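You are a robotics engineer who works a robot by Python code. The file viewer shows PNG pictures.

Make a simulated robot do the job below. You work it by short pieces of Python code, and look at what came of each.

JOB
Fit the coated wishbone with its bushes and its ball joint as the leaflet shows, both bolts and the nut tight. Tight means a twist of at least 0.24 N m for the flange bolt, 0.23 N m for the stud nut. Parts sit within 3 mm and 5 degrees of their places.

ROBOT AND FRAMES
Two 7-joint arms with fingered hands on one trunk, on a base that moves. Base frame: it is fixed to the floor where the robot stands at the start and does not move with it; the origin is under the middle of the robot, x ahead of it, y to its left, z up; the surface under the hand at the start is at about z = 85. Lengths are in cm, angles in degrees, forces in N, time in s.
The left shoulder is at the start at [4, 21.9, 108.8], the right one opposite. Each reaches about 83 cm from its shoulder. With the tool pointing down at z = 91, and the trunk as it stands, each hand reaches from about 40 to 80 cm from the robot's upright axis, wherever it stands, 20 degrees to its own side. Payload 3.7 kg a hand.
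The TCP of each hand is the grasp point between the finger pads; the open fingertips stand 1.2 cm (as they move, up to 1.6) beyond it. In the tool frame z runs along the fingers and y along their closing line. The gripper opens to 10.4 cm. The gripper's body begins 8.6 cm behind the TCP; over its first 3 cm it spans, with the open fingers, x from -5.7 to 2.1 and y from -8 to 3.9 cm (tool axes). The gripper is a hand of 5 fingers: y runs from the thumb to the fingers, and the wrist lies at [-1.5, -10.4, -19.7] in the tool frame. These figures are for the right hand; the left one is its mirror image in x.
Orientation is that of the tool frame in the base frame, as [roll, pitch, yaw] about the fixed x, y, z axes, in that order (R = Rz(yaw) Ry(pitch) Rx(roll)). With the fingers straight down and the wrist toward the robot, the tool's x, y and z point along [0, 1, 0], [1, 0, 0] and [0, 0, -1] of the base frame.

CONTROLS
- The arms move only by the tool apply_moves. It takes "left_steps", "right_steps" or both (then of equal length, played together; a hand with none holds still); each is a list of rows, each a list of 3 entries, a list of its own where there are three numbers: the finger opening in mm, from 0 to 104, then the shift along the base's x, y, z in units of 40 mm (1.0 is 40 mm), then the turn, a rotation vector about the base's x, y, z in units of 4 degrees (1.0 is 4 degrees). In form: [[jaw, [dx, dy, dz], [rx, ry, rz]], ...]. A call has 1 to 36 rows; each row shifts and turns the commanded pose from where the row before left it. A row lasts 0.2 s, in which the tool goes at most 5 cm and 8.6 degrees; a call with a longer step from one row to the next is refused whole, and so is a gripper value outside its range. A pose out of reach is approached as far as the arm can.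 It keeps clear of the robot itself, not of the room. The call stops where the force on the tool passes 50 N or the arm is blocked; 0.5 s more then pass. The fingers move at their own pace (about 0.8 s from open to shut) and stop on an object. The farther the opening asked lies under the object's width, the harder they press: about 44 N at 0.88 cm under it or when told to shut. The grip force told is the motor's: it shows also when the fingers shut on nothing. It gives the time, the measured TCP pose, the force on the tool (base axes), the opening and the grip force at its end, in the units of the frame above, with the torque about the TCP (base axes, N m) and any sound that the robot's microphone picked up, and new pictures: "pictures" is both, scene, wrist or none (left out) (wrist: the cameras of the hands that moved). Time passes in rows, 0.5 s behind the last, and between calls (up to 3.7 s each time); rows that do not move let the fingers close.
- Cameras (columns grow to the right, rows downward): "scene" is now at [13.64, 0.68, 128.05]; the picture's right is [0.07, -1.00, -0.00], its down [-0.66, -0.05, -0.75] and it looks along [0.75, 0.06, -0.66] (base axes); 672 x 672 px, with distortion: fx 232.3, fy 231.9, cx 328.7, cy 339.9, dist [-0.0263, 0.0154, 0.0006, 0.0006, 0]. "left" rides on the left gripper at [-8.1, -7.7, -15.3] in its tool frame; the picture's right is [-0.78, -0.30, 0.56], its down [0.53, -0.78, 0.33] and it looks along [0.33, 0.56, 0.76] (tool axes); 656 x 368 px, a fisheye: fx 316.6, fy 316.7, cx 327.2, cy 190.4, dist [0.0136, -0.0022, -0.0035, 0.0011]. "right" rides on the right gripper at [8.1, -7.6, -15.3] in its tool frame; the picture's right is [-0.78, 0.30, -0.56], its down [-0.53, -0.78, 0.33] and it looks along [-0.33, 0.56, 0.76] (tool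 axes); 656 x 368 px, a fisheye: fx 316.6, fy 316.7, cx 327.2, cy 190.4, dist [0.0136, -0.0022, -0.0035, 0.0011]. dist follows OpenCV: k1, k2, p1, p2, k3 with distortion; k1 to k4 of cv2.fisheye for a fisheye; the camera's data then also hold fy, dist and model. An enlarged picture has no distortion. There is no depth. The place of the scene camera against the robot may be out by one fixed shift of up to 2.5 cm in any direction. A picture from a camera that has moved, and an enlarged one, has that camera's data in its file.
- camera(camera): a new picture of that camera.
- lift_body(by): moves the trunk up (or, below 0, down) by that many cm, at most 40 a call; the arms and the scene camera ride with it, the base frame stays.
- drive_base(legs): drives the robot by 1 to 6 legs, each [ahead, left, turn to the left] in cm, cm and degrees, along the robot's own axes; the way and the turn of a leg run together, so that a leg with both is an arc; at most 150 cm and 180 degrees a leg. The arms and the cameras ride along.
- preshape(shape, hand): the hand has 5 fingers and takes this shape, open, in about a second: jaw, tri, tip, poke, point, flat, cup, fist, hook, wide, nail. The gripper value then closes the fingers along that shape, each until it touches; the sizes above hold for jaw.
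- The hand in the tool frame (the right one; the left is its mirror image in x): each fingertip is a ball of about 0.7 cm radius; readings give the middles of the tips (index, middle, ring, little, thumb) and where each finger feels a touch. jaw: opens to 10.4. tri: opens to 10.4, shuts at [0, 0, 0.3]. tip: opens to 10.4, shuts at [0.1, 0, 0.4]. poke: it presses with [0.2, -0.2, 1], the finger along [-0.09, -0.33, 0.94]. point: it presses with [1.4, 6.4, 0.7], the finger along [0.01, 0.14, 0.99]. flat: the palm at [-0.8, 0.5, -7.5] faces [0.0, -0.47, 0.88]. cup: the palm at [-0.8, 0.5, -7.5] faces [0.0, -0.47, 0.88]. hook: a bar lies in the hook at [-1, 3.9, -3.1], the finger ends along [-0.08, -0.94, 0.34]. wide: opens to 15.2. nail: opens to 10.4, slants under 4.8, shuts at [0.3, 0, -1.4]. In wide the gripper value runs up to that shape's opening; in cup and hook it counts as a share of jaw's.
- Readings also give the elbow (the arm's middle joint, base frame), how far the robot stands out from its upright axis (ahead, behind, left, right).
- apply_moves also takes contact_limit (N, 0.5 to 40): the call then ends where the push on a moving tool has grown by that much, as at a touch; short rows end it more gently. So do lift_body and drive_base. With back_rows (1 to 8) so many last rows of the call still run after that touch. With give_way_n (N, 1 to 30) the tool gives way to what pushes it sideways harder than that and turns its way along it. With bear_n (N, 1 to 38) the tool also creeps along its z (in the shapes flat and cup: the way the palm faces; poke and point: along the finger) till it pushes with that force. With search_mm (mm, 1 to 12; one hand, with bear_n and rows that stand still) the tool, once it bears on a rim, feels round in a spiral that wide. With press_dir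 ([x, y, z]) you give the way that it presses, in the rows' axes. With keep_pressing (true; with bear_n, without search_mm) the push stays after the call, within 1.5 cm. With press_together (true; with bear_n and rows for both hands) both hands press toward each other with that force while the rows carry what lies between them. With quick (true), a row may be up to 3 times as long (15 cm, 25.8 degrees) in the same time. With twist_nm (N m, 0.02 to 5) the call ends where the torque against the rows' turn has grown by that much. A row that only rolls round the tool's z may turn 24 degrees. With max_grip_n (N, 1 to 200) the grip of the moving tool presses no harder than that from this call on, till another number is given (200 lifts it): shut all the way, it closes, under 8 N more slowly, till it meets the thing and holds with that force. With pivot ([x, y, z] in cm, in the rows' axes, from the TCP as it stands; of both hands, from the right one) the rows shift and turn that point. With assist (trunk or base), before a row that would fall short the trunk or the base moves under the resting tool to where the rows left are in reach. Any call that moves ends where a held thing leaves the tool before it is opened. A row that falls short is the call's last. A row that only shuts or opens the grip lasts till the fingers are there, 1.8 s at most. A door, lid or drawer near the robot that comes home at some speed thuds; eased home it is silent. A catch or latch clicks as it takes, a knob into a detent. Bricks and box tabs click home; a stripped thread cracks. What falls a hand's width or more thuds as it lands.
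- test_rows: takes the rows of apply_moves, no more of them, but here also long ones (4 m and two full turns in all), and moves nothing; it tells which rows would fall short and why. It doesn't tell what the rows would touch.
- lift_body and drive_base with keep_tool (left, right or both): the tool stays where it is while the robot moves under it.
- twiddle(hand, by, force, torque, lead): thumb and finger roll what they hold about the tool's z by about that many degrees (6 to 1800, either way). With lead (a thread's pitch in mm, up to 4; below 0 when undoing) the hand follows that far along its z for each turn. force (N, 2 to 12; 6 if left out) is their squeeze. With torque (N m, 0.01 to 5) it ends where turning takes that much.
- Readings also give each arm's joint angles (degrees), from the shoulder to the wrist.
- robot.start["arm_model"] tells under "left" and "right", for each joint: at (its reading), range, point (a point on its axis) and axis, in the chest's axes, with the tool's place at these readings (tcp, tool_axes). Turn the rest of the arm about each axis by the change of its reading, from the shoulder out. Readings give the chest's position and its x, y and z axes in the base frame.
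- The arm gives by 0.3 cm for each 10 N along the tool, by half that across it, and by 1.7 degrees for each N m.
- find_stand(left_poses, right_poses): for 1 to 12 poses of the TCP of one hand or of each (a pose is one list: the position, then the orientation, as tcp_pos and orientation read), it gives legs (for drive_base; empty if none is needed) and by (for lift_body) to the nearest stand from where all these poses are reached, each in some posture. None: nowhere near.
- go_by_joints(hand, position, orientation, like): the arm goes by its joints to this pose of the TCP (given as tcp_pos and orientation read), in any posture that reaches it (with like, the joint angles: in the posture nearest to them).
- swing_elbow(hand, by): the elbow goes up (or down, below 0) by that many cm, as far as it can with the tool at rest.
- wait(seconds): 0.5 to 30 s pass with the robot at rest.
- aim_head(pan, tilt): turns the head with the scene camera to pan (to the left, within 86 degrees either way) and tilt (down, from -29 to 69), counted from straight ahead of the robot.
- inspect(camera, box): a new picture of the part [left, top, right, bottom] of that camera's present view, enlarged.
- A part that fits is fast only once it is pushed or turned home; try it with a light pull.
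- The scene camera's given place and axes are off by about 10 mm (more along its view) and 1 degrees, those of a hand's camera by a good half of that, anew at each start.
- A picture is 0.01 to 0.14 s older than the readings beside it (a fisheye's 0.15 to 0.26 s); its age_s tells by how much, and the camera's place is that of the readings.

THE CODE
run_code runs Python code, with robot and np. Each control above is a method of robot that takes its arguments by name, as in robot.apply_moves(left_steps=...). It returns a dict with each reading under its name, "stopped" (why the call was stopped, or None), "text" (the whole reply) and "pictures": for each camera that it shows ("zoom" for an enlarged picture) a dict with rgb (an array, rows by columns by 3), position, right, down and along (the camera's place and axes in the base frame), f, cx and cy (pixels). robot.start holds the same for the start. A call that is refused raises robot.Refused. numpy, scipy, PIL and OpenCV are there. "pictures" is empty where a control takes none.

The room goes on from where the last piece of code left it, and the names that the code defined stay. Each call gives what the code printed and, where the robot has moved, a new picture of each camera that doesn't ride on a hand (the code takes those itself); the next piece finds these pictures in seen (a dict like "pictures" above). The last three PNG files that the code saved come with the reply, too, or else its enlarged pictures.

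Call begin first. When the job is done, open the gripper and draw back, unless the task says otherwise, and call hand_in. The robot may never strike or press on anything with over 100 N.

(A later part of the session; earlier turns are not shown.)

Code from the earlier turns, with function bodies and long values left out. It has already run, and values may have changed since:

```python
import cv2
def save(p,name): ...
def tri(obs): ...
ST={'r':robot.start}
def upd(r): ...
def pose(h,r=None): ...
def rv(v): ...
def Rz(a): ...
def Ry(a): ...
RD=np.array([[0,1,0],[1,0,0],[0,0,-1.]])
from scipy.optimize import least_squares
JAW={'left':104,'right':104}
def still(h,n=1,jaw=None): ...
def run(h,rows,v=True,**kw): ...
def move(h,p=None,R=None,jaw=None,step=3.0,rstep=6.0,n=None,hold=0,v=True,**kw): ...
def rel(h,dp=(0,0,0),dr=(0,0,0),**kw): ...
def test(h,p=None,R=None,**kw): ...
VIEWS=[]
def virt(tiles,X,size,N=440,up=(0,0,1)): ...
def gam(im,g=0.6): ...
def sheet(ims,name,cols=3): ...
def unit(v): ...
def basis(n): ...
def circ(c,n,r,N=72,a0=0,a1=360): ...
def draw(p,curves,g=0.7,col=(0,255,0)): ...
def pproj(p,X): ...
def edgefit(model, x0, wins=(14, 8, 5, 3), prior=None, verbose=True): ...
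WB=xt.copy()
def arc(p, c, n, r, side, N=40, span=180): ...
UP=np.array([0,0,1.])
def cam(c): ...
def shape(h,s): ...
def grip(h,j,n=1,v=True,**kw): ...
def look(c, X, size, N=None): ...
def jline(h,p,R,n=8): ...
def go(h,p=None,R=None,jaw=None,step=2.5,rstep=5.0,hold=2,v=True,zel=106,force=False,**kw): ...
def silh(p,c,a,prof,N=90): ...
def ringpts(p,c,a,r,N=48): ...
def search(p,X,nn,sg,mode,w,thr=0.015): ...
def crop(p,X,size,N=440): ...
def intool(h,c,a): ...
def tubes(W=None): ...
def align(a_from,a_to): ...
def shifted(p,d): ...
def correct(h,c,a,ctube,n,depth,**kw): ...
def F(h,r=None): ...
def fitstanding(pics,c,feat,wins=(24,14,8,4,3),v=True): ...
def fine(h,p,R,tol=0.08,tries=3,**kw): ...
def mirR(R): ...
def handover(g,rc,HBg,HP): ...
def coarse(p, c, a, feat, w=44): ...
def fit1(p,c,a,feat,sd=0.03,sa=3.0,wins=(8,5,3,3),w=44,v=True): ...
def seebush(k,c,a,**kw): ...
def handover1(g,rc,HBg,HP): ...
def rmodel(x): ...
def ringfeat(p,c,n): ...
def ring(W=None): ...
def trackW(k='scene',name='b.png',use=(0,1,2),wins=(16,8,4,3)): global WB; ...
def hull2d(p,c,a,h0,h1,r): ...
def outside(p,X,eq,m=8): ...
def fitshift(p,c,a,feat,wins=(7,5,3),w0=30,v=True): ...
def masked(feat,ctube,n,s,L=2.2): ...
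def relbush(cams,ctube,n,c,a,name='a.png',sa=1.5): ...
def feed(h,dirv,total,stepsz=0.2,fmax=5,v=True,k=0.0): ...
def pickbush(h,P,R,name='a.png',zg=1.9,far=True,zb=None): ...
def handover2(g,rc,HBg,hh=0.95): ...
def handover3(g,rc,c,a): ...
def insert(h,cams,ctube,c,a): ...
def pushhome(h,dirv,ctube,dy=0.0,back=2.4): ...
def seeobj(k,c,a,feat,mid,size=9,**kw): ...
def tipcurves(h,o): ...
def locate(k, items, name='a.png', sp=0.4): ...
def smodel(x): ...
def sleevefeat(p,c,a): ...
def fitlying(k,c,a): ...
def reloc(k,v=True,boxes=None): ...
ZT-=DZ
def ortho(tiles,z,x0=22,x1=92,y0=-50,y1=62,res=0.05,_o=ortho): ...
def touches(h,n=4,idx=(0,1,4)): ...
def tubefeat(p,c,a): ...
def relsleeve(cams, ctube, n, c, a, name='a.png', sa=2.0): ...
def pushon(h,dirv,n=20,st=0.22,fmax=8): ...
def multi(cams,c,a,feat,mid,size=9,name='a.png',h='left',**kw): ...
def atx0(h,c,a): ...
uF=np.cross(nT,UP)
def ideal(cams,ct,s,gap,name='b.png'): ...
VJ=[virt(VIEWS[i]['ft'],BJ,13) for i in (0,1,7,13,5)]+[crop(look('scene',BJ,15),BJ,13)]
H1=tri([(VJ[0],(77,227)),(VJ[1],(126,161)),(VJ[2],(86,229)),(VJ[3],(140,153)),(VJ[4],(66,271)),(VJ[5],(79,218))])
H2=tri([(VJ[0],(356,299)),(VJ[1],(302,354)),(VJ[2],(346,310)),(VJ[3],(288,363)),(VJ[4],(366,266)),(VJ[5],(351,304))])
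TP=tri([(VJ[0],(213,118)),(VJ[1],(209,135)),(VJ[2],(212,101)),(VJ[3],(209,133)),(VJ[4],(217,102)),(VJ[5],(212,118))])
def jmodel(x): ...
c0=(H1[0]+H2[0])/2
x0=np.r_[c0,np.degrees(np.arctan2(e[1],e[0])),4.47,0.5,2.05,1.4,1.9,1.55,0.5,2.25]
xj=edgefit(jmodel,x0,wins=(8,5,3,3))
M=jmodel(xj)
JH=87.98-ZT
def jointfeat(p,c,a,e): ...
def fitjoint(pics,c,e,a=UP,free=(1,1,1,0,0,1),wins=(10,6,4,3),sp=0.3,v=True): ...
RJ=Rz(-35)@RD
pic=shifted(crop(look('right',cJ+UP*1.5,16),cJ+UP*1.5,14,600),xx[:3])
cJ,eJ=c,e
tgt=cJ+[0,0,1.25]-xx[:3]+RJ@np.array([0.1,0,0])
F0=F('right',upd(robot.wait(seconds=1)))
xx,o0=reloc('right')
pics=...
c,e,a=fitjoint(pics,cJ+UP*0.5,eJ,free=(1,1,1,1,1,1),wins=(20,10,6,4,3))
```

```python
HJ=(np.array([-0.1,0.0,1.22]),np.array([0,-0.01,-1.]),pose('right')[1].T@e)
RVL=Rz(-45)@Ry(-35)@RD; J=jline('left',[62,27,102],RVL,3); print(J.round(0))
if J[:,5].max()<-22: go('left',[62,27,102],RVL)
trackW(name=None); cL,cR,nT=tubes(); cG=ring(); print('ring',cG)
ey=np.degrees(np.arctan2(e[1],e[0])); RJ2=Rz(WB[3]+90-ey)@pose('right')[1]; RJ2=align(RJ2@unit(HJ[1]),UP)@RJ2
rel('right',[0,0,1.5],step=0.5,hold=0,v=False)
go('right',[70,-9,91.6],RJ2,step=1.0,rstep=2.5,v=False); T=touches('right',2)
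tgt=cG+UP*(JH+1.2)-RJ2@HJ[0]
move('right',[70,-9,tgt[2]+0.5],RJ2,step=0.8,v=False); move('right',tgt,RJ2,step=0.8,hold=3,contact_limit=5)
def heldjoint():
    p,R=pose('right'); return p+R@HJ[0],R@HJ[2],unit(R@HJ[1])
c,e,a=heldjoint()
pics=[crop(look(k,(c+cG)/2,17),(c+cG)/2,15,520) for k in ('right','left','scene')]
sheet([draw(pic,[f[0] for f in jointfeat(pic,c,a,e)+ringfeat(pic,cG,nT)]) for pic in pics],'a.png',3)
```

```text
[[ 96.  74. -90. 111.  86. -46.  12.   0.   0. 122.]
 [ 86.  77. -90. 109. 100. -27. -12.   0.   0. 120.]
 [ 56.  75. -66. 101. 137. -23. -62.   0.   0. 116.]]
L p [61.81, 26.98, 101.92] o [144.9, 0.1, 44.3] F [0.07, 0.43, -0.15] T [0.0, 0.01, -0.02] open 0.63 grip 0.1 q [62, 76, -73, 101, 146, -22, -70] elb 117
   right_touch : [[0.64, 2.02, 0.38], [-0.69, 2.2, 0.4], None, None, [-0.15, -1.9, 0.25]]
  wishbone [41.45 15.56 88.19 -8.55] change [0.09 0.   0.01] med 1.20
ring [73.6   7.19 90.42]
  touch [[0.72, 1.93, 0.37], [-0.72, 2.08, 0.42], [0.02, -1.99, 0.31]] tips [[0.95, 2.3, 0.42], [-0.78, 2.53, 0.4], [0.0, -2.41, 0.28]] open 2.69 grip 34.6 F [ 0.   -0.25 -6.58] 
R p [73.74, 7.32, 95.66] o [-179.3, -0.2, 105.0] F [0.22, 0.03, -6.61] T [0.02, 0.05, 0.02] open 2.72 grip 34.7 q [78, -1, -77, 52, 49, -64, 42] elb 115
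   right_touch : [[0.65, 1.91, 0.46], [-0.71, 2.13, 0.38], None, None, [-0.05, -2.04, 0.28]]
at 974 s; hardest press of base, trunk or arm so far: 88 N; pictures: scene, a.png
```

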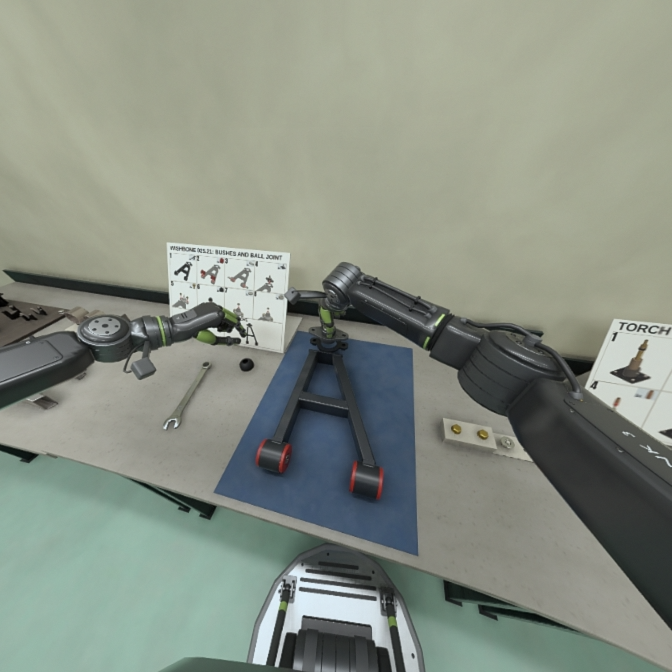

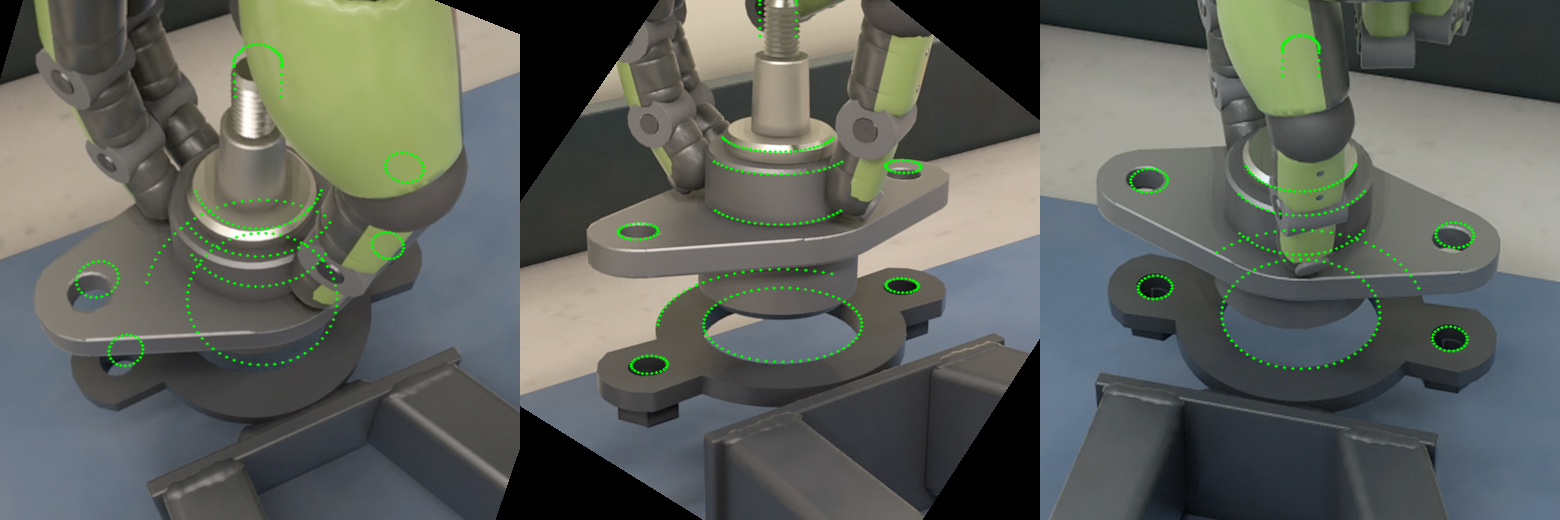

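```python
def holesfeat(p,c,n): return ringfeat(p,c,n)[:2]
def reljoint(c,e,a,name='a.png',useholes=True,dsh=None):
    mid=(c+cG)/2; pics=[crop(look(k,mid,16),mid,14,640) for k in ('left','scene')]
    if useholes: 
        p2=[fitshift(p,cG,nT,holesfeat,w0=12,v=False) for p in pics]; dsh=[b['position']-a_['position'] for a_,b in zip(pics,p2)]; ST['dsh']=dsh
    pics=[shifted(p,d) for p,d in zip(pics,ST['dsh'])]
    c,e,a=fitjoint(pics,c,e,a,free=(1,1,1,1,1,1),v=False)
    print('  offset fwd %.2f left %.2f up %.2f yaw %.1f tilt fwd %.1f left %.1f'%((c-cG)@uF,(c-cG)@nT,(c-cG)[2],-np.degrees(e@uF),np.degrees(a@uF),np.degrees(a@nT)),ST['dsh'])
    if name: sheet([cv2.resize(draw(p,[f[0] for f in jointfeat(p,c,a,e)+holesfeat(p,cG,nT)]),(520,520),interpolation=cv2.INTER_AREA) for p in pics],name,2)
    return c,e,a
uF=np.cross(nT,UP)
for h_ in (JH+0.35,JH+0.35):
    c,e,a=reljoint(*heldjoint(),name=None); p,R=pose('right'); HJ=(R.T@(c-p),R.T@a,R.T@e)
    dR=align(a,UP); e2=dR@e; dR=Rz(np.degrees(e2@uF))@dR
    fine('right',cG+UP*h_+dR@(p-c),dR@R,tol=0.05,tries=3,contact_limit=3)
c,e,a=reljoint(*heldjoint())
```

```text
offset fwd -0.03 left 0.08 up 4.02 yaw 0.4 tilt fwd 1.7 left -2.3 [array([-0.03, -0.06,  0.04]), array([-0.02, -0.01, -0.02])]
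  offset fwd 0.05 left -0.08 up 3.16 yaw -0.2 tilt fwd 0.3 left -0.0 [array([-0.01, -0.04,  0.03]), array([-0.02, -0.03, -0.03])]
  offset fwd 0.25 left -0.12 up 3.10 yaw 0.3 tilt fwd -0.8 left 1.0 [array([-0.01, -0.03,  0.03]), array([-0.02, -0.03, -0.03])]
at 980 s; hardest press of base, trunk or arm so far: 88 N; pictures: scene, a.png
```

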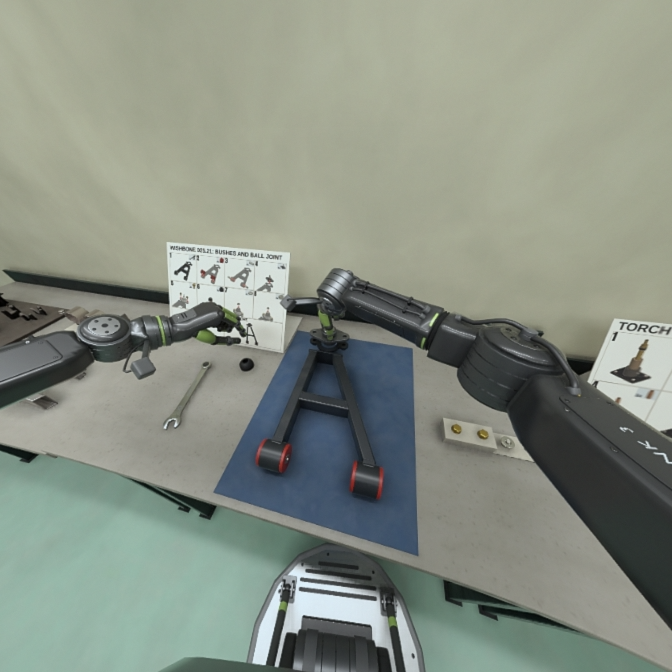

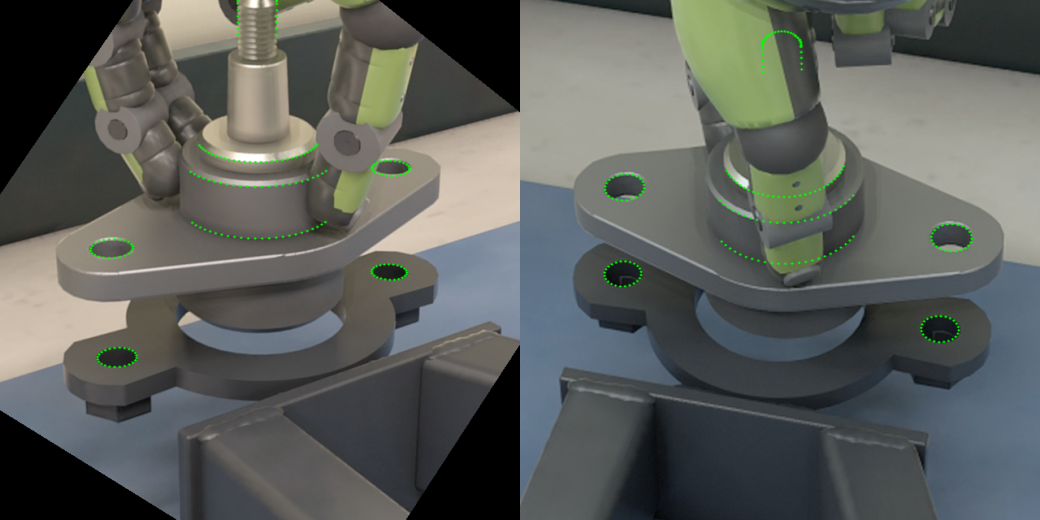

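```python
def feed(h,dirv,total,stepsz=0.2,fmax=5,v=True,k=0.0,F0=None):
    dirv=unit(dirv); p0=pose(h)[0]; u1,u2=basis(dirv); lat=np.zeros(3); F0=np.zeros(3) if F0 is None else F0; log=''
    for i in range(int(round(total/stepsz))):
        r=run(h,[[float(JAW[h]),((dirv*stepsz+lat)/4).tolist(),[0,0,0]]]+still(h,4),v=False)
        f=F(h)-F0; d=pose(h)[0]-p0; fl=f-dirv*(f@dirv); m=np.linalg.norm(fl)
        lat=fl/m*min(0.12,k*m) if m>0.6 else np.zeros(3)
        log+=' %.2f:%.1f(%.1f,%.1f)%s'%(d@dirv,f@dirv,f@u1,f@u2,r.get('heard',''))
        if np.linalg.norm(f)>fmax or r.get('stopped'): break
    if v: print(log)
    return r
rel('right',-uF*0.2+nT*0.08,hold=3,v=False)
F0=F('right',upd(robot.wait(seconds=1)))
c,e,a=reljoint(*heldjoint(),name=None)
r=feed('right',-UP,1.4,fmax=3,k=0.08,F0=F0)
c,e,a=reljoint(*heldjoint(),useholes=False)
```

```text
offset fwd 0.11 left -0.05 up 3.15 yaw 0.2 tilt fwd -0.9 left 1.1 [array([-0.  , -0.04,  0.05]), array([-0.02, -0.03, -0.03])]
 0.32:-0.1(-0.1,0.0) 0.50:-0.3(0.1,0.1) 0.50:-0.4(0.0,-0.3) 0.65:-3.7(-0.9,-1.6)
  offset fwd -0.02 left 0.05 up 2.51 yaw 0.8 tilt fwd -0.2 left -0.6 [array([-0.  , -0.04,  0.05]), array([-0.02, -0.03, -0.03])]
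at 987 s; hardest press of base, trunk or arm so far: 88 N; pictures: scene, a.png
```

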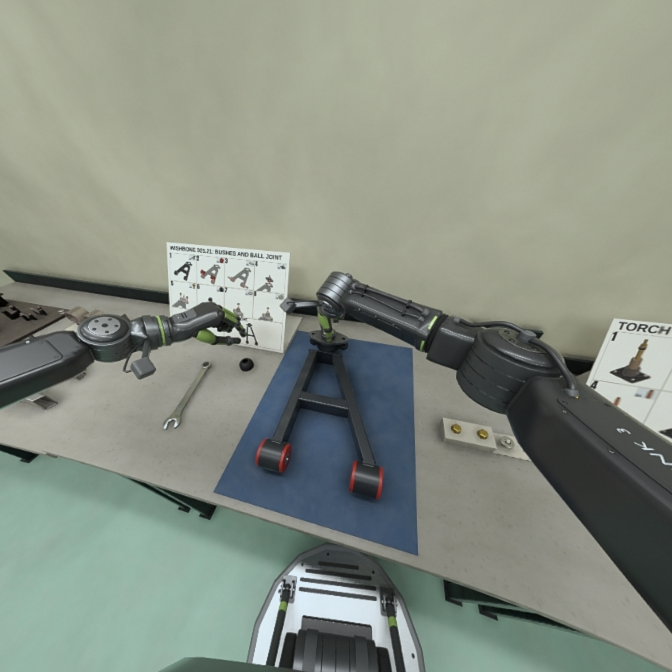

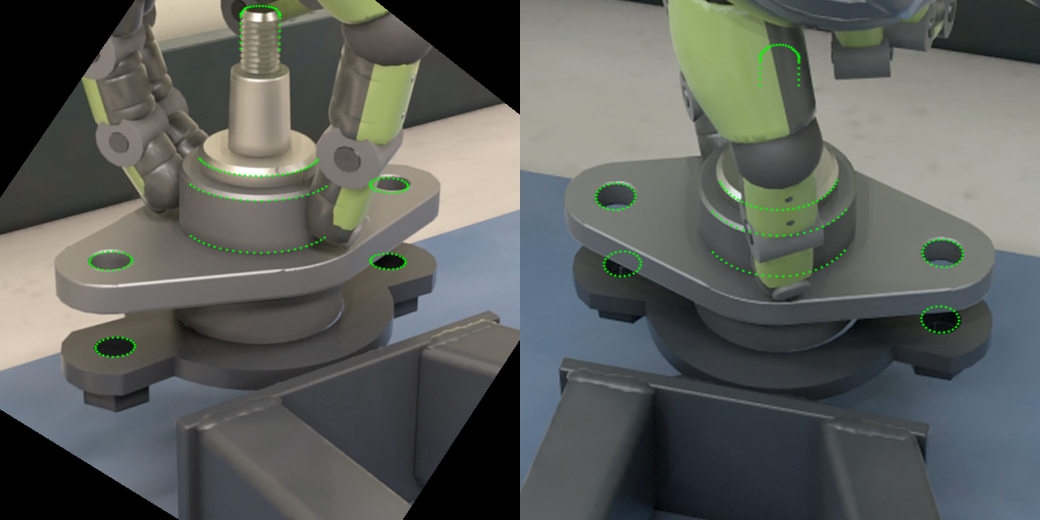

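```python
rel('right',[0.05,-0.09,0],hold=3,v=False); print(F('right')-F0)
r=feed('right',-UP,1.3,stepsz=0.15,fmax=6,k=0.08,F0=F0)
c,e,a=reljoint(*heldjoint(),useholes=False)
```

```text
[-0.81 -2.11  3.  ]
 -0.04:-3.8(1.1,-2.2) 0.30:-0.1(-0.1,-0.3) 0.49:-0.3(0.2,0.2) 0.65:-0.6(0.1,-0.1) 0.88:-0.0(-0.1,0.0) 1.01:-0.5(0.0,0.0) 1.22:-0.0(0.0,-0.5) 1.32:-0.4(0.4,-0.6) 1.49:-0.2(0.0,0.2)
  offset fwd 0.02 left -0.06 up 1.02 yaw 0.3 tilt fwd -0.5 left -0.3 [array([-0.  , -0.04,  0.05]), array([-0.02, -0.03, -0.03])]
at 998 s; hardest press of base, trunk or arm so far: 88 N; pictures: scene, a.png
```

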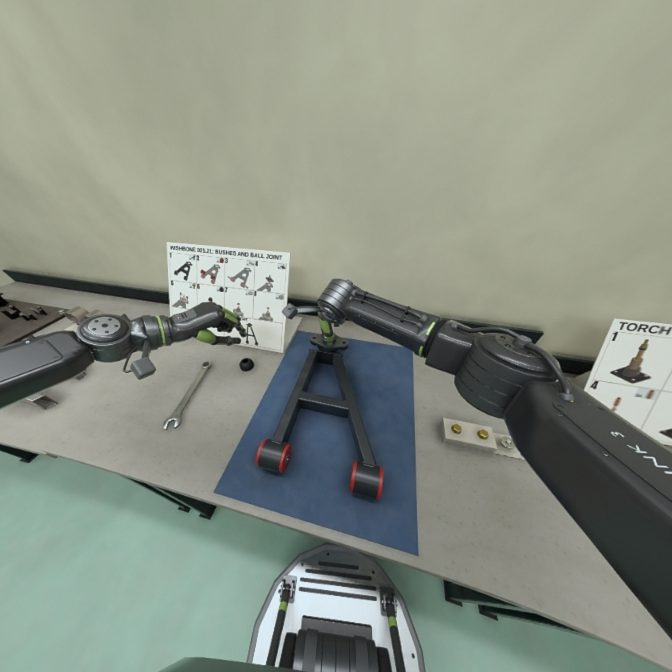

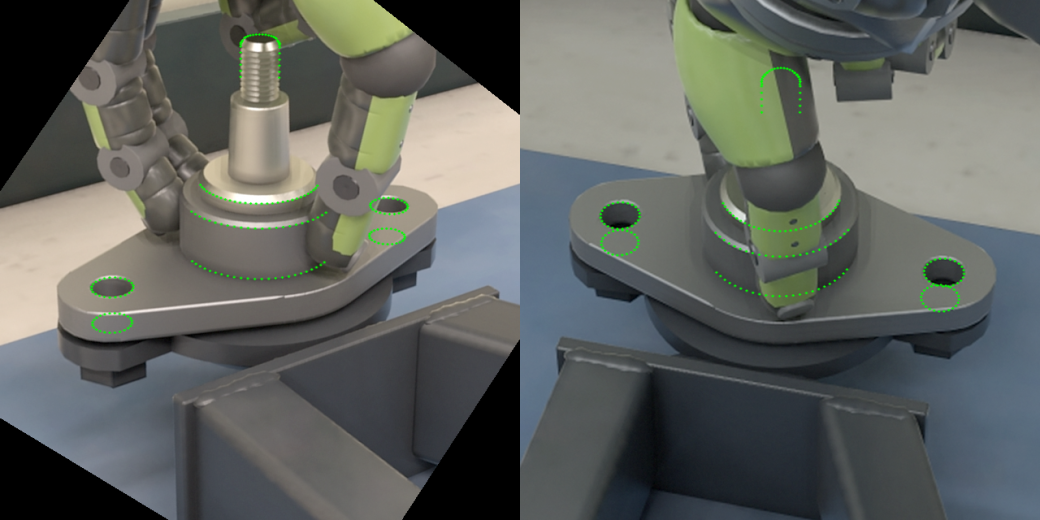

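```python
r=feed('right',-UP,1.3,stepsz=0.12,fmax=13,k=0.04,F0=F0)
c,e,a=reljoint(*heldjoint(),useholes=False)
```

```text
0.21:-0.6(-0.3,0.4) 0.23:-1.8(-0.6,0.5) 0.26:-4.2(-1.6,0.6) 0.20:-7.1(0.9,-0.7) 0.22:-10.5(-0.3,0.4) 0.23:-12.7(1.1,-1.0) 0.23:-12.6(1.9,-1.4) 0.24:-15.4(-0.5,0.1)
  offset fwd -0.08 left -0.07 up 0.87 yaw 0.7 tilt fwd -0.8 left -0.1 [array([-0.  , -0.04,  0.05]), array([-0.02, -0.03, -0.03])]
at 1007 s; hardest press of base, trunk or arm so far: 88 N; pictures: scene, a.png
```

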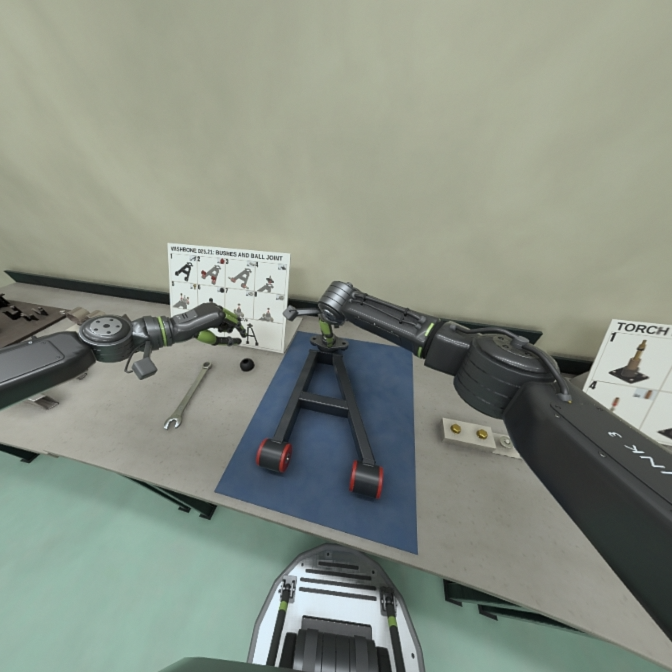

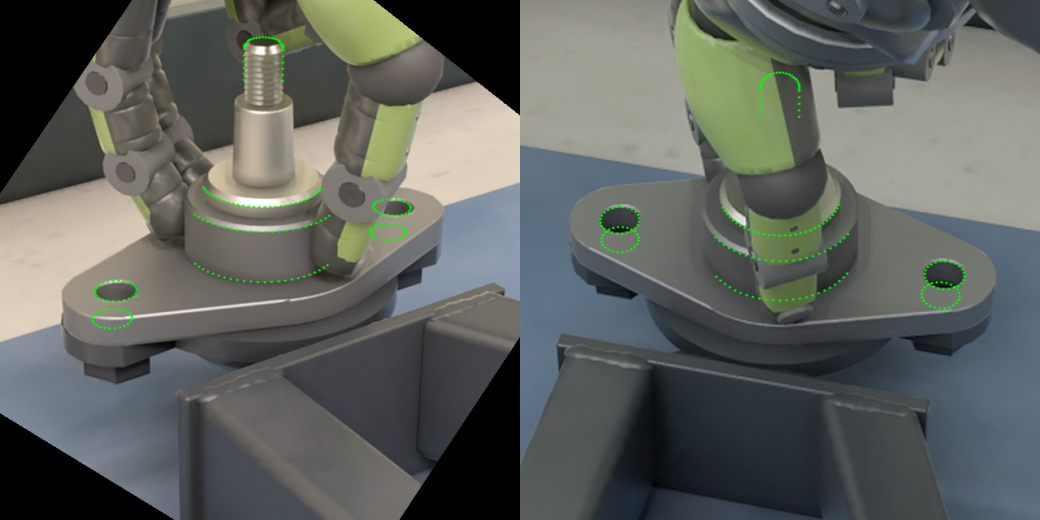

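```python
for i in range(6):
    rel('right',UP*0.12,hold=3,v=False)
    if F('right')[2]<1.5: break
print(F('right'))
grip('right',40,max_grip_n=10,v=False); grip('right',60,v=False)
rel('right',[0,0,9],step=1.0,v=False)
cJ=cG+UP*0.8
# hand camera straight over the joint
Rv=Rz(10)@RD; camoff=Rv@np.array([8.1,-7.6,-15.3]); print(camoff)
go('left',[55,32,108],Rz(-30)@Ry(-15)@RD,v=False)
Rv=Rz(0)@Ry(8)@RD; pv=cJ+[0,0,26]-Rv@np.array([8.1,-7.6,-15.3])+[-3,0,0]; print(pv,jline('right',pv,Rv,2).round(0)); print(test('right',pv,Rv).split('\n')[0])
```

```text
[ 0.78  2.33 -0.91]
[-8.89  6.66 15.3 ]
Traceback (most recent call last):
  File "code121", line 11, in <module>
    go('left',[55,32,108],Rz(-30)@Ry(-15)@RD,v=False)
    ~~^^^^^^^^^^^^^^^^^^^^^^^^^^^^^^^^^^^^^^^^^^^^^^^
  File "code27", line 13, in go
    assert J[:,5].max()<-22 and J[:,7].max()<0.5 and J[:,8].max()<2,('path',J.round(0))
           ^^^^^^^^^^^^^^^^^^^^^^^^^^^^^^^^^^^^^^^^^^^^^^^^^^^^^^^^
AssertionError: ('path', array([[ 71.,  80., -79., 107., 126., -22., -45.,   0.,   0., 119.],
       [ 76.,  83., -80., 111., 108., -27., -23.,   0.,   0., 120.],
       [ 79.,  85., -78., 115.,  97., -35.,  -8.,   0.,   0., 121.],
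       [ 83.,  87., -76., 118.,  92., -44.,   1.,   0.,   0., 121.]]))
at 1018 s; hardest press of base, trunk or arm so far: 88 N; pictures: scene
```

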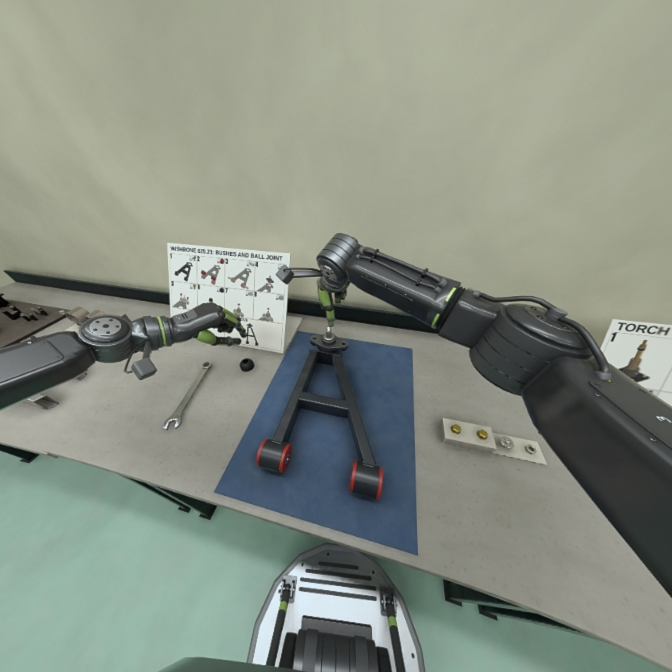

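```python
Rv=Rz(-45)@RD; pv=cJ+[0,0,25]-Rv@np.array([8.1,-7.6,-15.0]); print(pv,jline('right',pv,Rv,2).round(0))
go('right',pv,Rv)
full=cam('right'); ims=[]
for s in (1,-1):
    hp=cJ+nT*s*4.47; ims.append(gam(crop(look('right',hp,4,full),hp,2.6,440)['rgb'],0.45))
pic=crop(look('right',cJ,15,full),cJ,13,440); ims.append(gam(pic['rgb'],0.6)); sheet(ims,'a.png'); print(full['position']-cJ)
```

```text
[ 73.24  -3.91 101.22] [[ 85.   1. -81.  58.  45. -84.  72.   0.   0. 119.]
 [ 85.   0. -80.  52.  43. -98.  92.   0.   0. 119.]]
R p [73.32, -4.08, 101.25] o [-179.9, 0.0, 45.1] F [0.3, -0.29, 0.0] T [0.01, 0.01, 0.03] open 6.0 grip 0.0 q [87, 0, -82, 53, 45, -98, 93] elb 119
[-0.15  0.08 25.46]
at 1022 s; hardest press of base, trunk or arm so far: 88 N; pictures: scene, a.png
```

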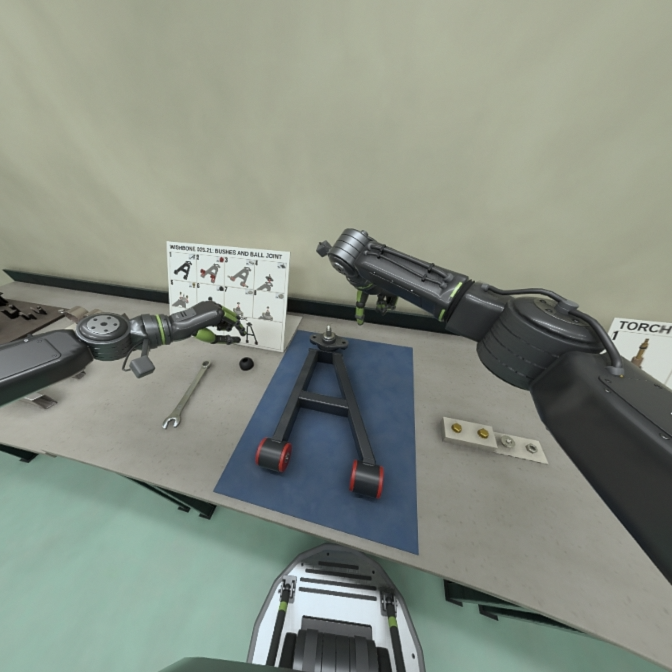

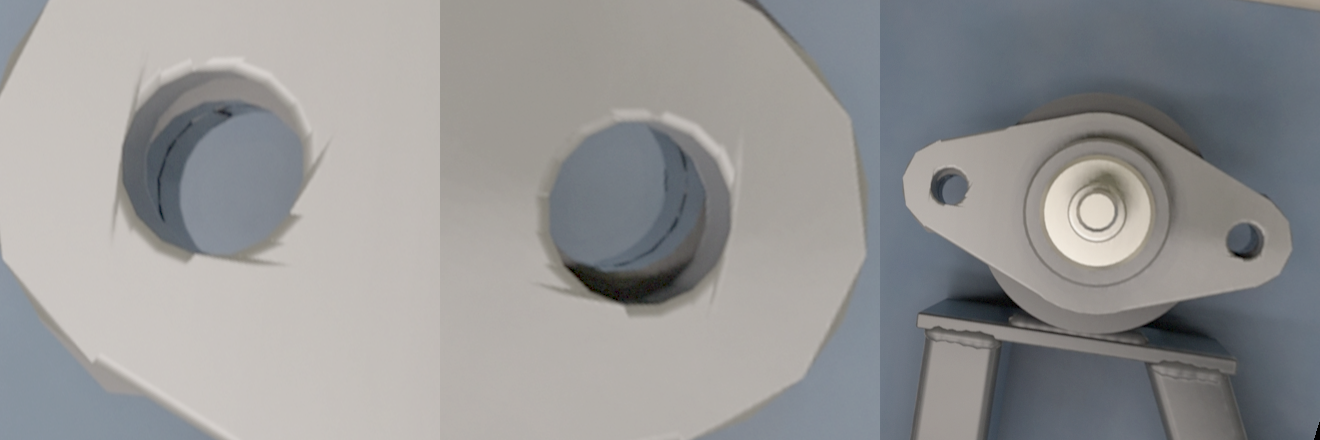

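```python
def topview(name='a.png'):
    go('right',pv,Rv,v=False)
    full=cam('right'); ims=[]; pic=crop(look('right',cJ,15,full),cJ,13,700)
    c,e,a=fitjoint([pic],cJ+coarse(pic,cJ,UP,lambda p,c,a: jointfeat(p,c,a,nT)[:2],16),nT,free=(1,1,0,0,0,1),wins=(12,8,5,3),v=False)
    for s in (1,-1):
        hp=c+e*s*4.47; ims.append(gam(crop(look('right',hp,4,full),hp,2.6,440)['rgb'],0.45))
    ims.append(cv2.resize(draw(pic,[f[0] for f in jointfeat(pic,c,a,e)[:2]],g=0.6),(440,440),interpolation=cv2.INTER_AREA)); sheet(ims,name)
    print('  joint yaw against wishbone %.2f'%np.degrees(-e@uF),c-cJ); return np.degrees(-e@uF)
def turnjoint(by):
    R=Rz(10)@RD; g=cJ+UP*1.15+R@np.array([0.05,-0.05,0])
    go('right',g+UP*9,R,jaw=56,v=False); move('right',g+UP*0.3,R,step=1.0,hold=2,contact_limit=2.5,v=False); fine('right',g,R,contact_limit=2.5)
    grip('right',45,v=False); grip('right',25,max_grip_n=10,v=False); T=touches('right',1)
    c,e,a=reljoint(cJ,nT,UP,useholes=False,name=None); y0=np.degrees(-e@uF)
    rel('right',dr=[0,0,by],n=3,hold=3); c,e,a=reljoint(cJ,nT,UP,useholes=False,name=None)
    grip('right',46,v=False); grip('right',58,v=False); c,e,a=reljoint(cJ,nT,UP,useholes=False,name=None)
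    rel('right',[0,0,9],step=1.0,v=False)
y=topview(); c,e,a=reljoint(cJ,nT,UP,useholes=False,name=None)
turnjoint(-y); y=topview()
```

```text
joint yaw against wishbone -2.45 [0.23 0.03 0.  ]
  offset fwd -0.08 left -0.08 up 0.86 yaw -1.9 tilt fwd -0.5 left -0.1 [array([-0.  , -0.04,  0.05]), array([-0.02, -0.03, -0.03])]
  touch [[0.74, 1.91, 0.35], [-0.71, 2.03, 0.39], [0.11, -2.01, 0.25]] tips [[0.83, 2.4, 0.41], [-0.9, 2.73, 0.37], [0.0, -2.6, 0.33]] open 3.55 grip 6.7 F [0.45 0.18 0.16] 
  offset fwd -0.06 left -0.07 up 0.84 yaw -1.8 tilt fwd -0.7 left -0.1 [array([-0.  , -0.04,  0.05]), array([-0.02, -0.03, -0.03])]
R p [73.69, 7.27, 92.37] o [-180.0, 0.2, 102.5] F [1.43, -0.52, 1.01] T [0.01, -0.03, -0.04] open 3.58 grip 6.4 q [78, -2, -82, 52, 49, -61, 48] elb 114
   right_touch : [[0.65, 1.91, 0.42], [-0.74, 2.15, 0.41], None, None, [0.06, -1.98, 0.35]]
  offset fwd -0.07 left -0.07 up 0.85 yaw -1.5 tilt fwd -0.9 left -0.2 [array([-0.  , -0.04,  0.05]), array([-0.02, -0.03, -0.03])]
  offset fwd -0.09 left -0.07 up 0.88 yaw -1.8 tilt fwd -1.2 left 0.2 [array([-0.  , -0.04,  0.05]), array([-0.02, -0.03, -0.03])]
  joint yaw against wishbone -1.94 [ 0.31  0.14 -0.  ]
at 1045 s; hardest press of base, trunk or arm so far: 88 N; pictures: scene, a.png
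```

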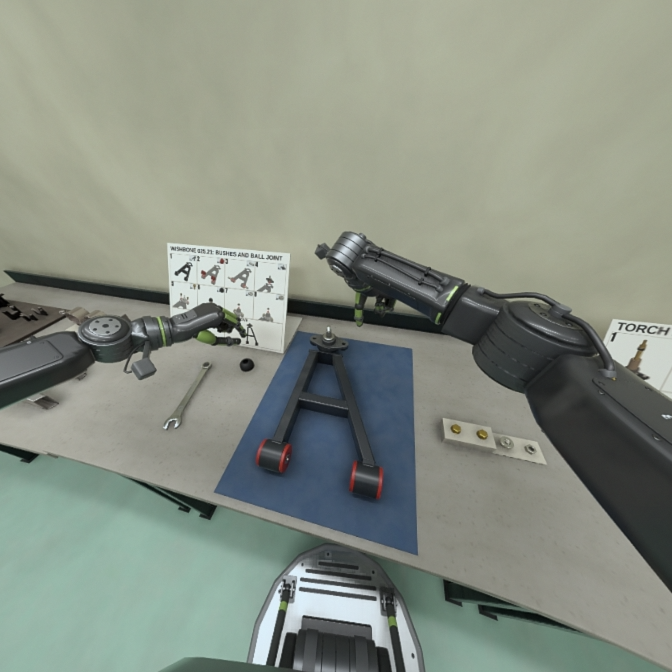

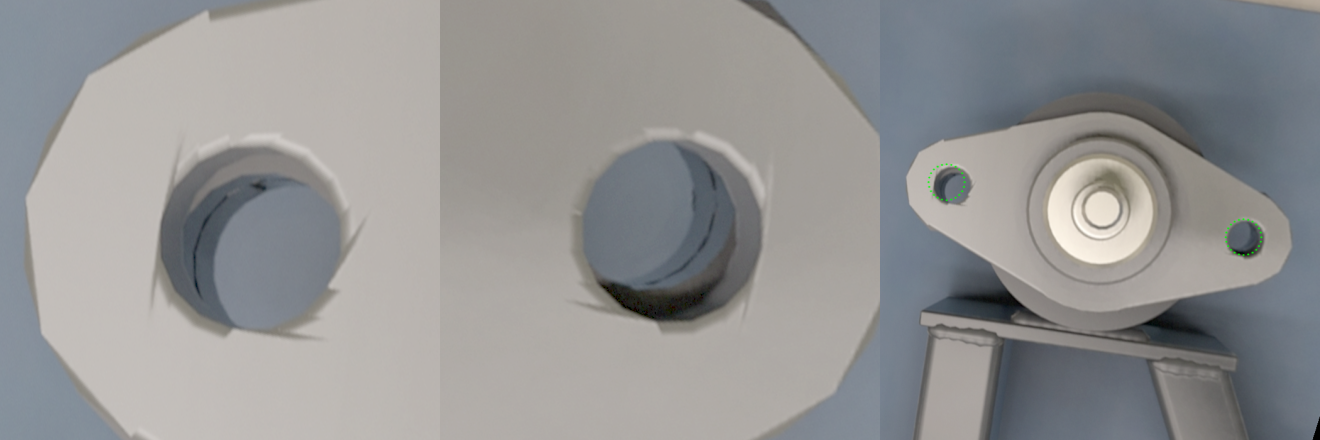

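```python
def jyaw():
    mid=cJ; pics=[shifted(crop(look(k,mid,16),mid,14,640),d) for k,d in zip(('left','scene'),ST['dsh'])]
    c,e,a=fitjoint(pics,cJ,nT,UP,free=(1,1,1,0,0,1),v=False); return np.degrees(-e@uF)
R=Rz(10)@RD; g=cJ+UP*1.15+R@np.array([0.05,-0.05,0])
go('right',g+UP*9,R,jaw=56,v=False); move('right',g+UP*0.3,R,step=1.0,hold=2,contact_limit=2.5,v=False); fine('right',g,R,contact_limit=2.5)
grip('right',45,v=False); grip('right',25,max_grip_n=20,v=False); T=touches('right',1)
tot=0
for i in range(12):
    y=jyaw(); print('turned %.1f yaw %.2f Tz %.2f'%(tot,y,ST['r']['right_ft_torque'][2]),F('right'))
    if y>-0.15: break
    st=1.5 if y<-1.4 else max(0.4,-y*0.9); rel('right',dr=[0,0,st],n=2,hold=3,v=False); tot+=st
rel('right',dr=[0,0,-max(0,tot-2.0)*0.8],n=2,hold=3,v=False); print('unwound',jyaw(),F('right'))
grip('right',25,max_grip_n=5,v=False); grip('right',46,v=False); grip('right',58,v=False); print('released',jyaw())
rel('right',[0,0,9],step=1.0,v=False); y=topview()
```

```text
touch [[0.84, 2.11, 0.39], [-0.6, 2.14, 1.11], [0.06, -1.78, 0.21]] tips [[0.72, 2.22, 0.38], [-1.02, 2.44, 0.43], [-0.02, -2.05, 0.2]] open 3.08 grip 20.3 F [ 1.8   1.01 -0.2 ] 
turned 0.0 yaw -2.02 Tz 0.00 [ 1.8   1.01 -0.2 ]
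turned 1.5 yaw -1.57 Tz -0.06 [ 2.69 -0.54  1.87]
turned 3.0 yaw -1.20 Tz -0.04 [ 2.67 -1.4   3.13]
turned 4.1 yaw -1.12 Tz -0.07 [ 2.18 -1.23  1.61]
turned 5.1 yaw -1.04 Tz -0.09 [ 2.26 -1.43  1.15]
turned 6.0 yaw -0.81 Tz -0.04 [ 3.13 -0.77  2.47]
turned 6.8 yaw -0.80 Tz -0.08 [ 1.98 -0.85  2.36]
turned 7.5 yaw 0.20 Tz -0.09 [ 1.89 -1.19  2.07]
unwound 0.22529863755461096 [ 2.98 -0.14  2.29]
released 0.9374654142204772
  joint yaw against wishbone -0.32 [ 0.36  0.19 -0.  ]
at 1079 s; hardest press of base, trunk or arm so far: 88 N; pictures: scene, a.png
```

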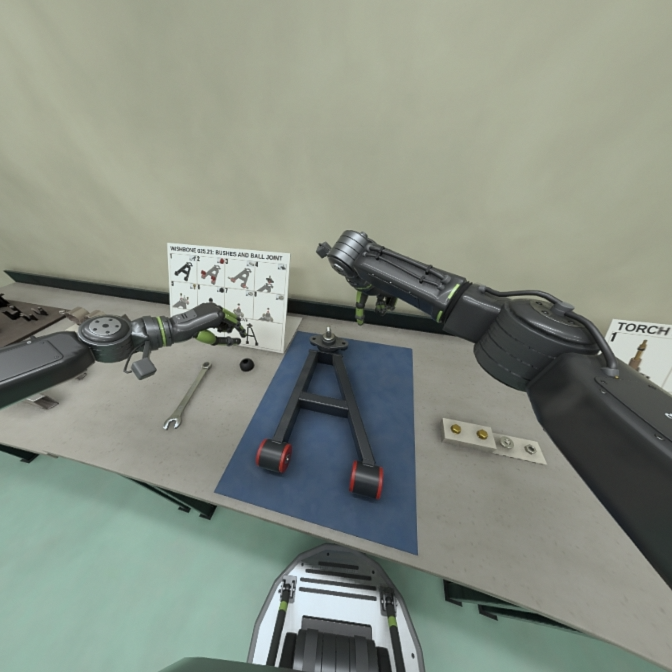

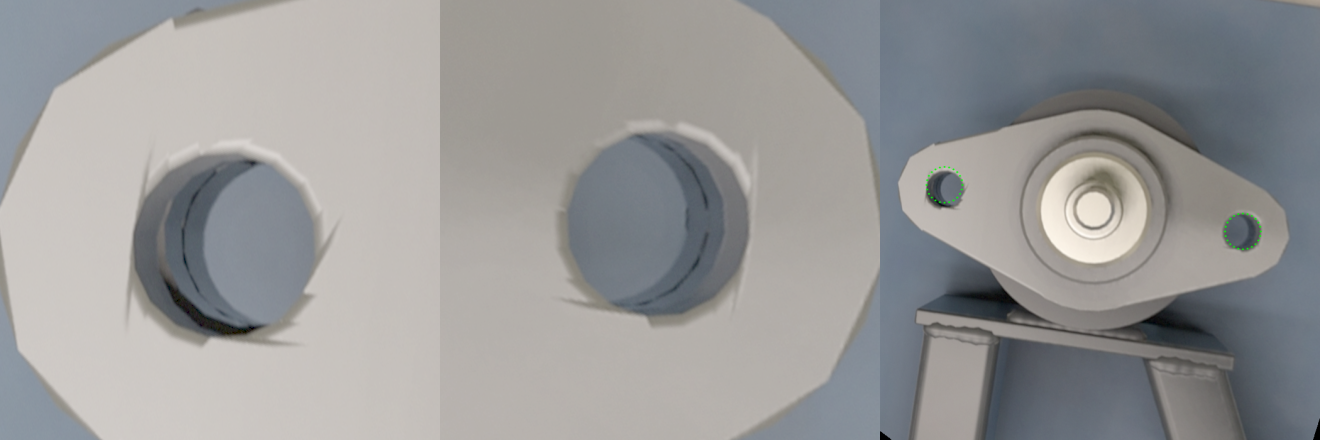

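```python
shape('right','tip')
go('right',[60,-18,104],Rz(-10)@RD,jaw=50,v=False)
go('right',[53,-34,97],Rz(-10)@RD,v=False)
xx,o0=reloc('right'); full=cam('right')
B1=np.array([50.4,-23.9,88.8]); B2=np.array([49.7,-29.3,88.8]); WA=np.array([49.2,-34.7,86.8]); NU=np.array([48.4,-39.8,86.0])
CL={}
for nme,P in (('b1',B1),('b2',B2),('wa',WA),('nu',NU)):
    CL[nme]=[shifted(crop(look('right',P,7,full),P,5,330),xx[:3]),crop(look('scene',P,7),P,5,330),virt(VIEWS[7]['ft'],P,5,330)]
sheet([gam(CL[n_][i]['rgb'],0.8) for i in range(3) for n_ in CL],'a.png',4)
```

```text
reloc right n 578 shift [-0.29  0.16  0.12] rot [ 0.05  0.01 -0.05] sd [0.01 0.   0.   0.01 0.01 0.  ] spread [17.75 13.41]
at 1086 s; hardest press of base, trunk or arm so far: 88 N; pictures: scene, a.png
```

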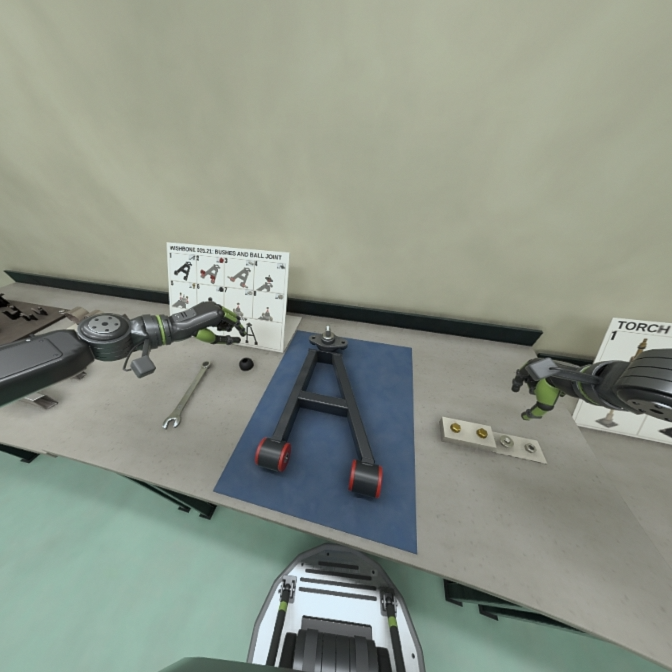

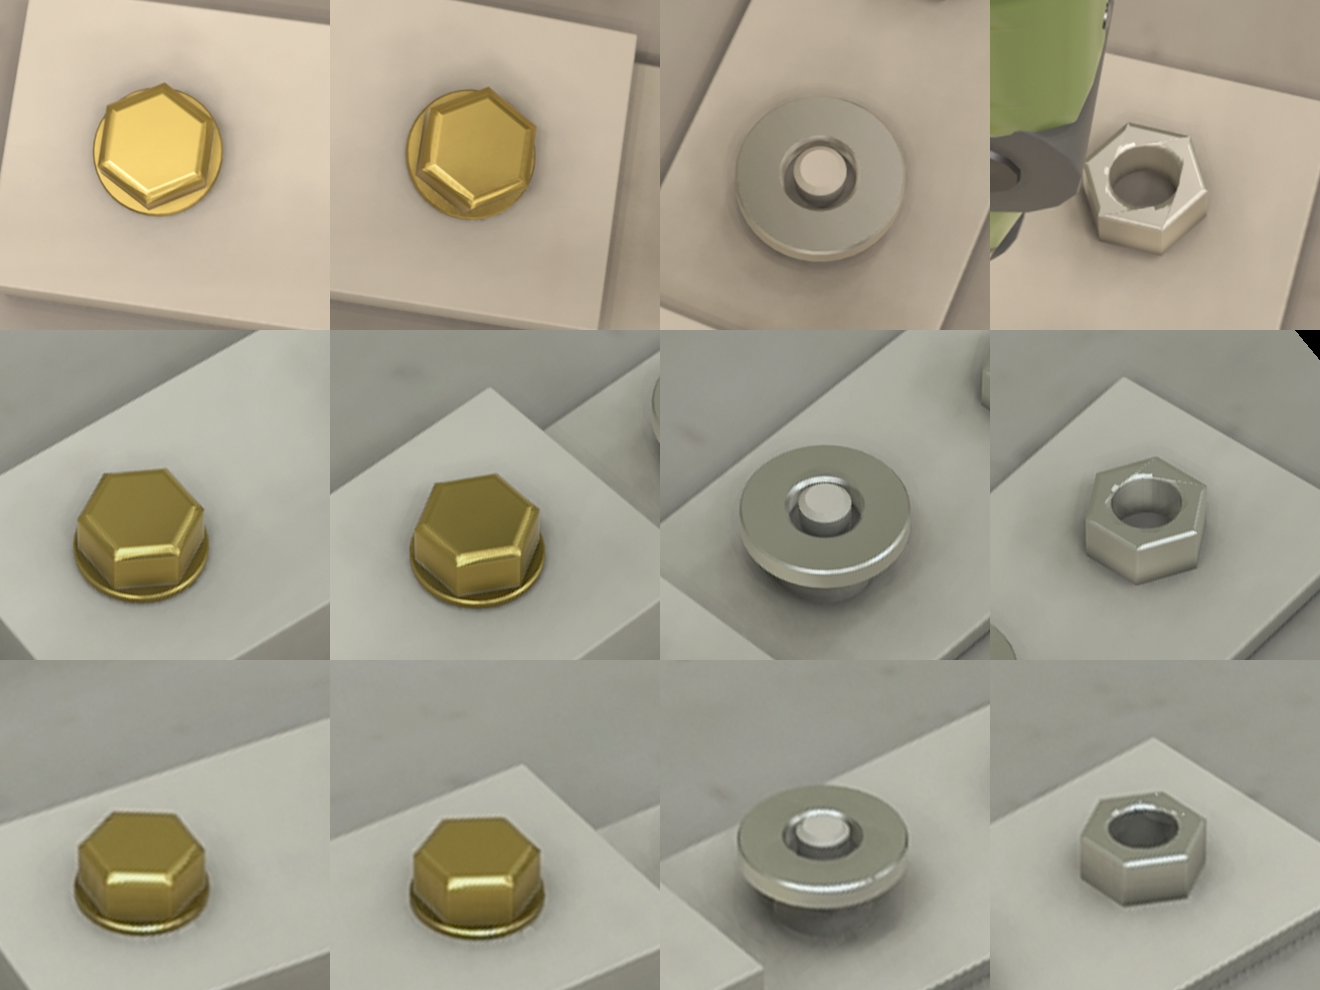

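```python
def hexpts(c,a,ang,af,N=8,u0=None):
    u=np.array([1.,0,0]) if u0 is None else u0; u=unit(u-a*(u@a)); v=np.cross(a,u); r=af/np.sqrt(3)
    V=[c+r*(np.cos(np.radians(ang+60*k))*u+np.sin(np.radians(ang+60*k))*v) for k in range(7)]
    return np.vstack([V[k]+(V[k+1]-V[k])*t for k in range(6) for t in (np.arange(N)+.5)/N])
b1t=tri([(CL['b1'][0],(158,141)),(CL['b1'][1],(142,180)),(CL['b1'][2],(142,184))]); b2t=tri([(CL['b2'][0],(152,145)),(CL['b2'][1],(151,186)),(CL['b2'][2],(148,189))])
wat=tri([(CL['wa'][0],(160,173)),(CL['wa'][1],(165,180)),(CL['wa'][2],(162,175))]); nut=tri([(CL['nu'][0],(157,173)),(CL['nu'][1],(157,171)),(CL['nu'][2],(154,167))])
print(b1t,b2t,wat,nut,sep='\n')
def fm(x):
    out=[]
    for nme,c in (('b1',x[0:2]),('b2',x[2:4])):
        for p in CL[nme]: out.append((p,arc(p,np.r_[c,x[4]],UP,x[5],-1,span=150),0,'b'))
    for p in CL['wa']: out.append((p,arc(p,x[6:9],UP,x[9],1,span=170),0,'g')); out.append((p,arc(p,x[6:9]-UP*x[10],UP,x[9],-1,span=120),0,'g'))
    return out
xf=edgefit(fm,np.r_[b1t[0][:2],b2t[0][:2],b1t[0][2]-1.0,1.03,wat[0],1.3,0.33],wins=(8,5,3,3)); M=fm(xf)
ims=[]
for i in (0,1):
  for nme,t in (('b1',b1t),('b2',b2t),('wa',None),('nu',nut)):
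    p=CL[nme][i]; ims.append(draw(p,[m[1] for m in M if m[0] is p]+([hexpts(t[0]-UP*0.06,UP,-8.5,1.7)] if t is not None else [])))
sheet(ims,'a.png',4)
print('block corner',tri([(CL['b2'][0],(306,34)),(CL['b2'][1],(160,58)),(CL['b2'][2],(193,105))]),'card',tri([(CL['nu'][1],(134,47)),(CL['nu'][2],(164,78))]))
```

```text
(array([ 50.58, -23.61,  88.47]), array([0.03, 0.04, 0.02]))
(array([ 49.77, -29.04,  88.45]), array([0.01, 0.03, 0.02]))
(array([ 48.96, -34.38,  86.92]), array([0.02, 0.02, 0.  ]))
(array([ 48.22, -39.33,  86.36]), array([0.04, 0.04, 0.03]))
fit [50.55, -23.57, 49.75, -28.99, 87.57, 1.04, 48.97, -34.4, 86.88, 1.28, 0.36] n 474 med px 0.5
block corner (array([ 51.85, -31.8 ,  87.46]), array([0.02, 0.03, 0.02])) card (array([ 50.43, -42.27,  85.34]), array([0., 0.]))
at 1086 s; hardest press of base, trunk or arm so far: 88 N; pictures: a.png
```

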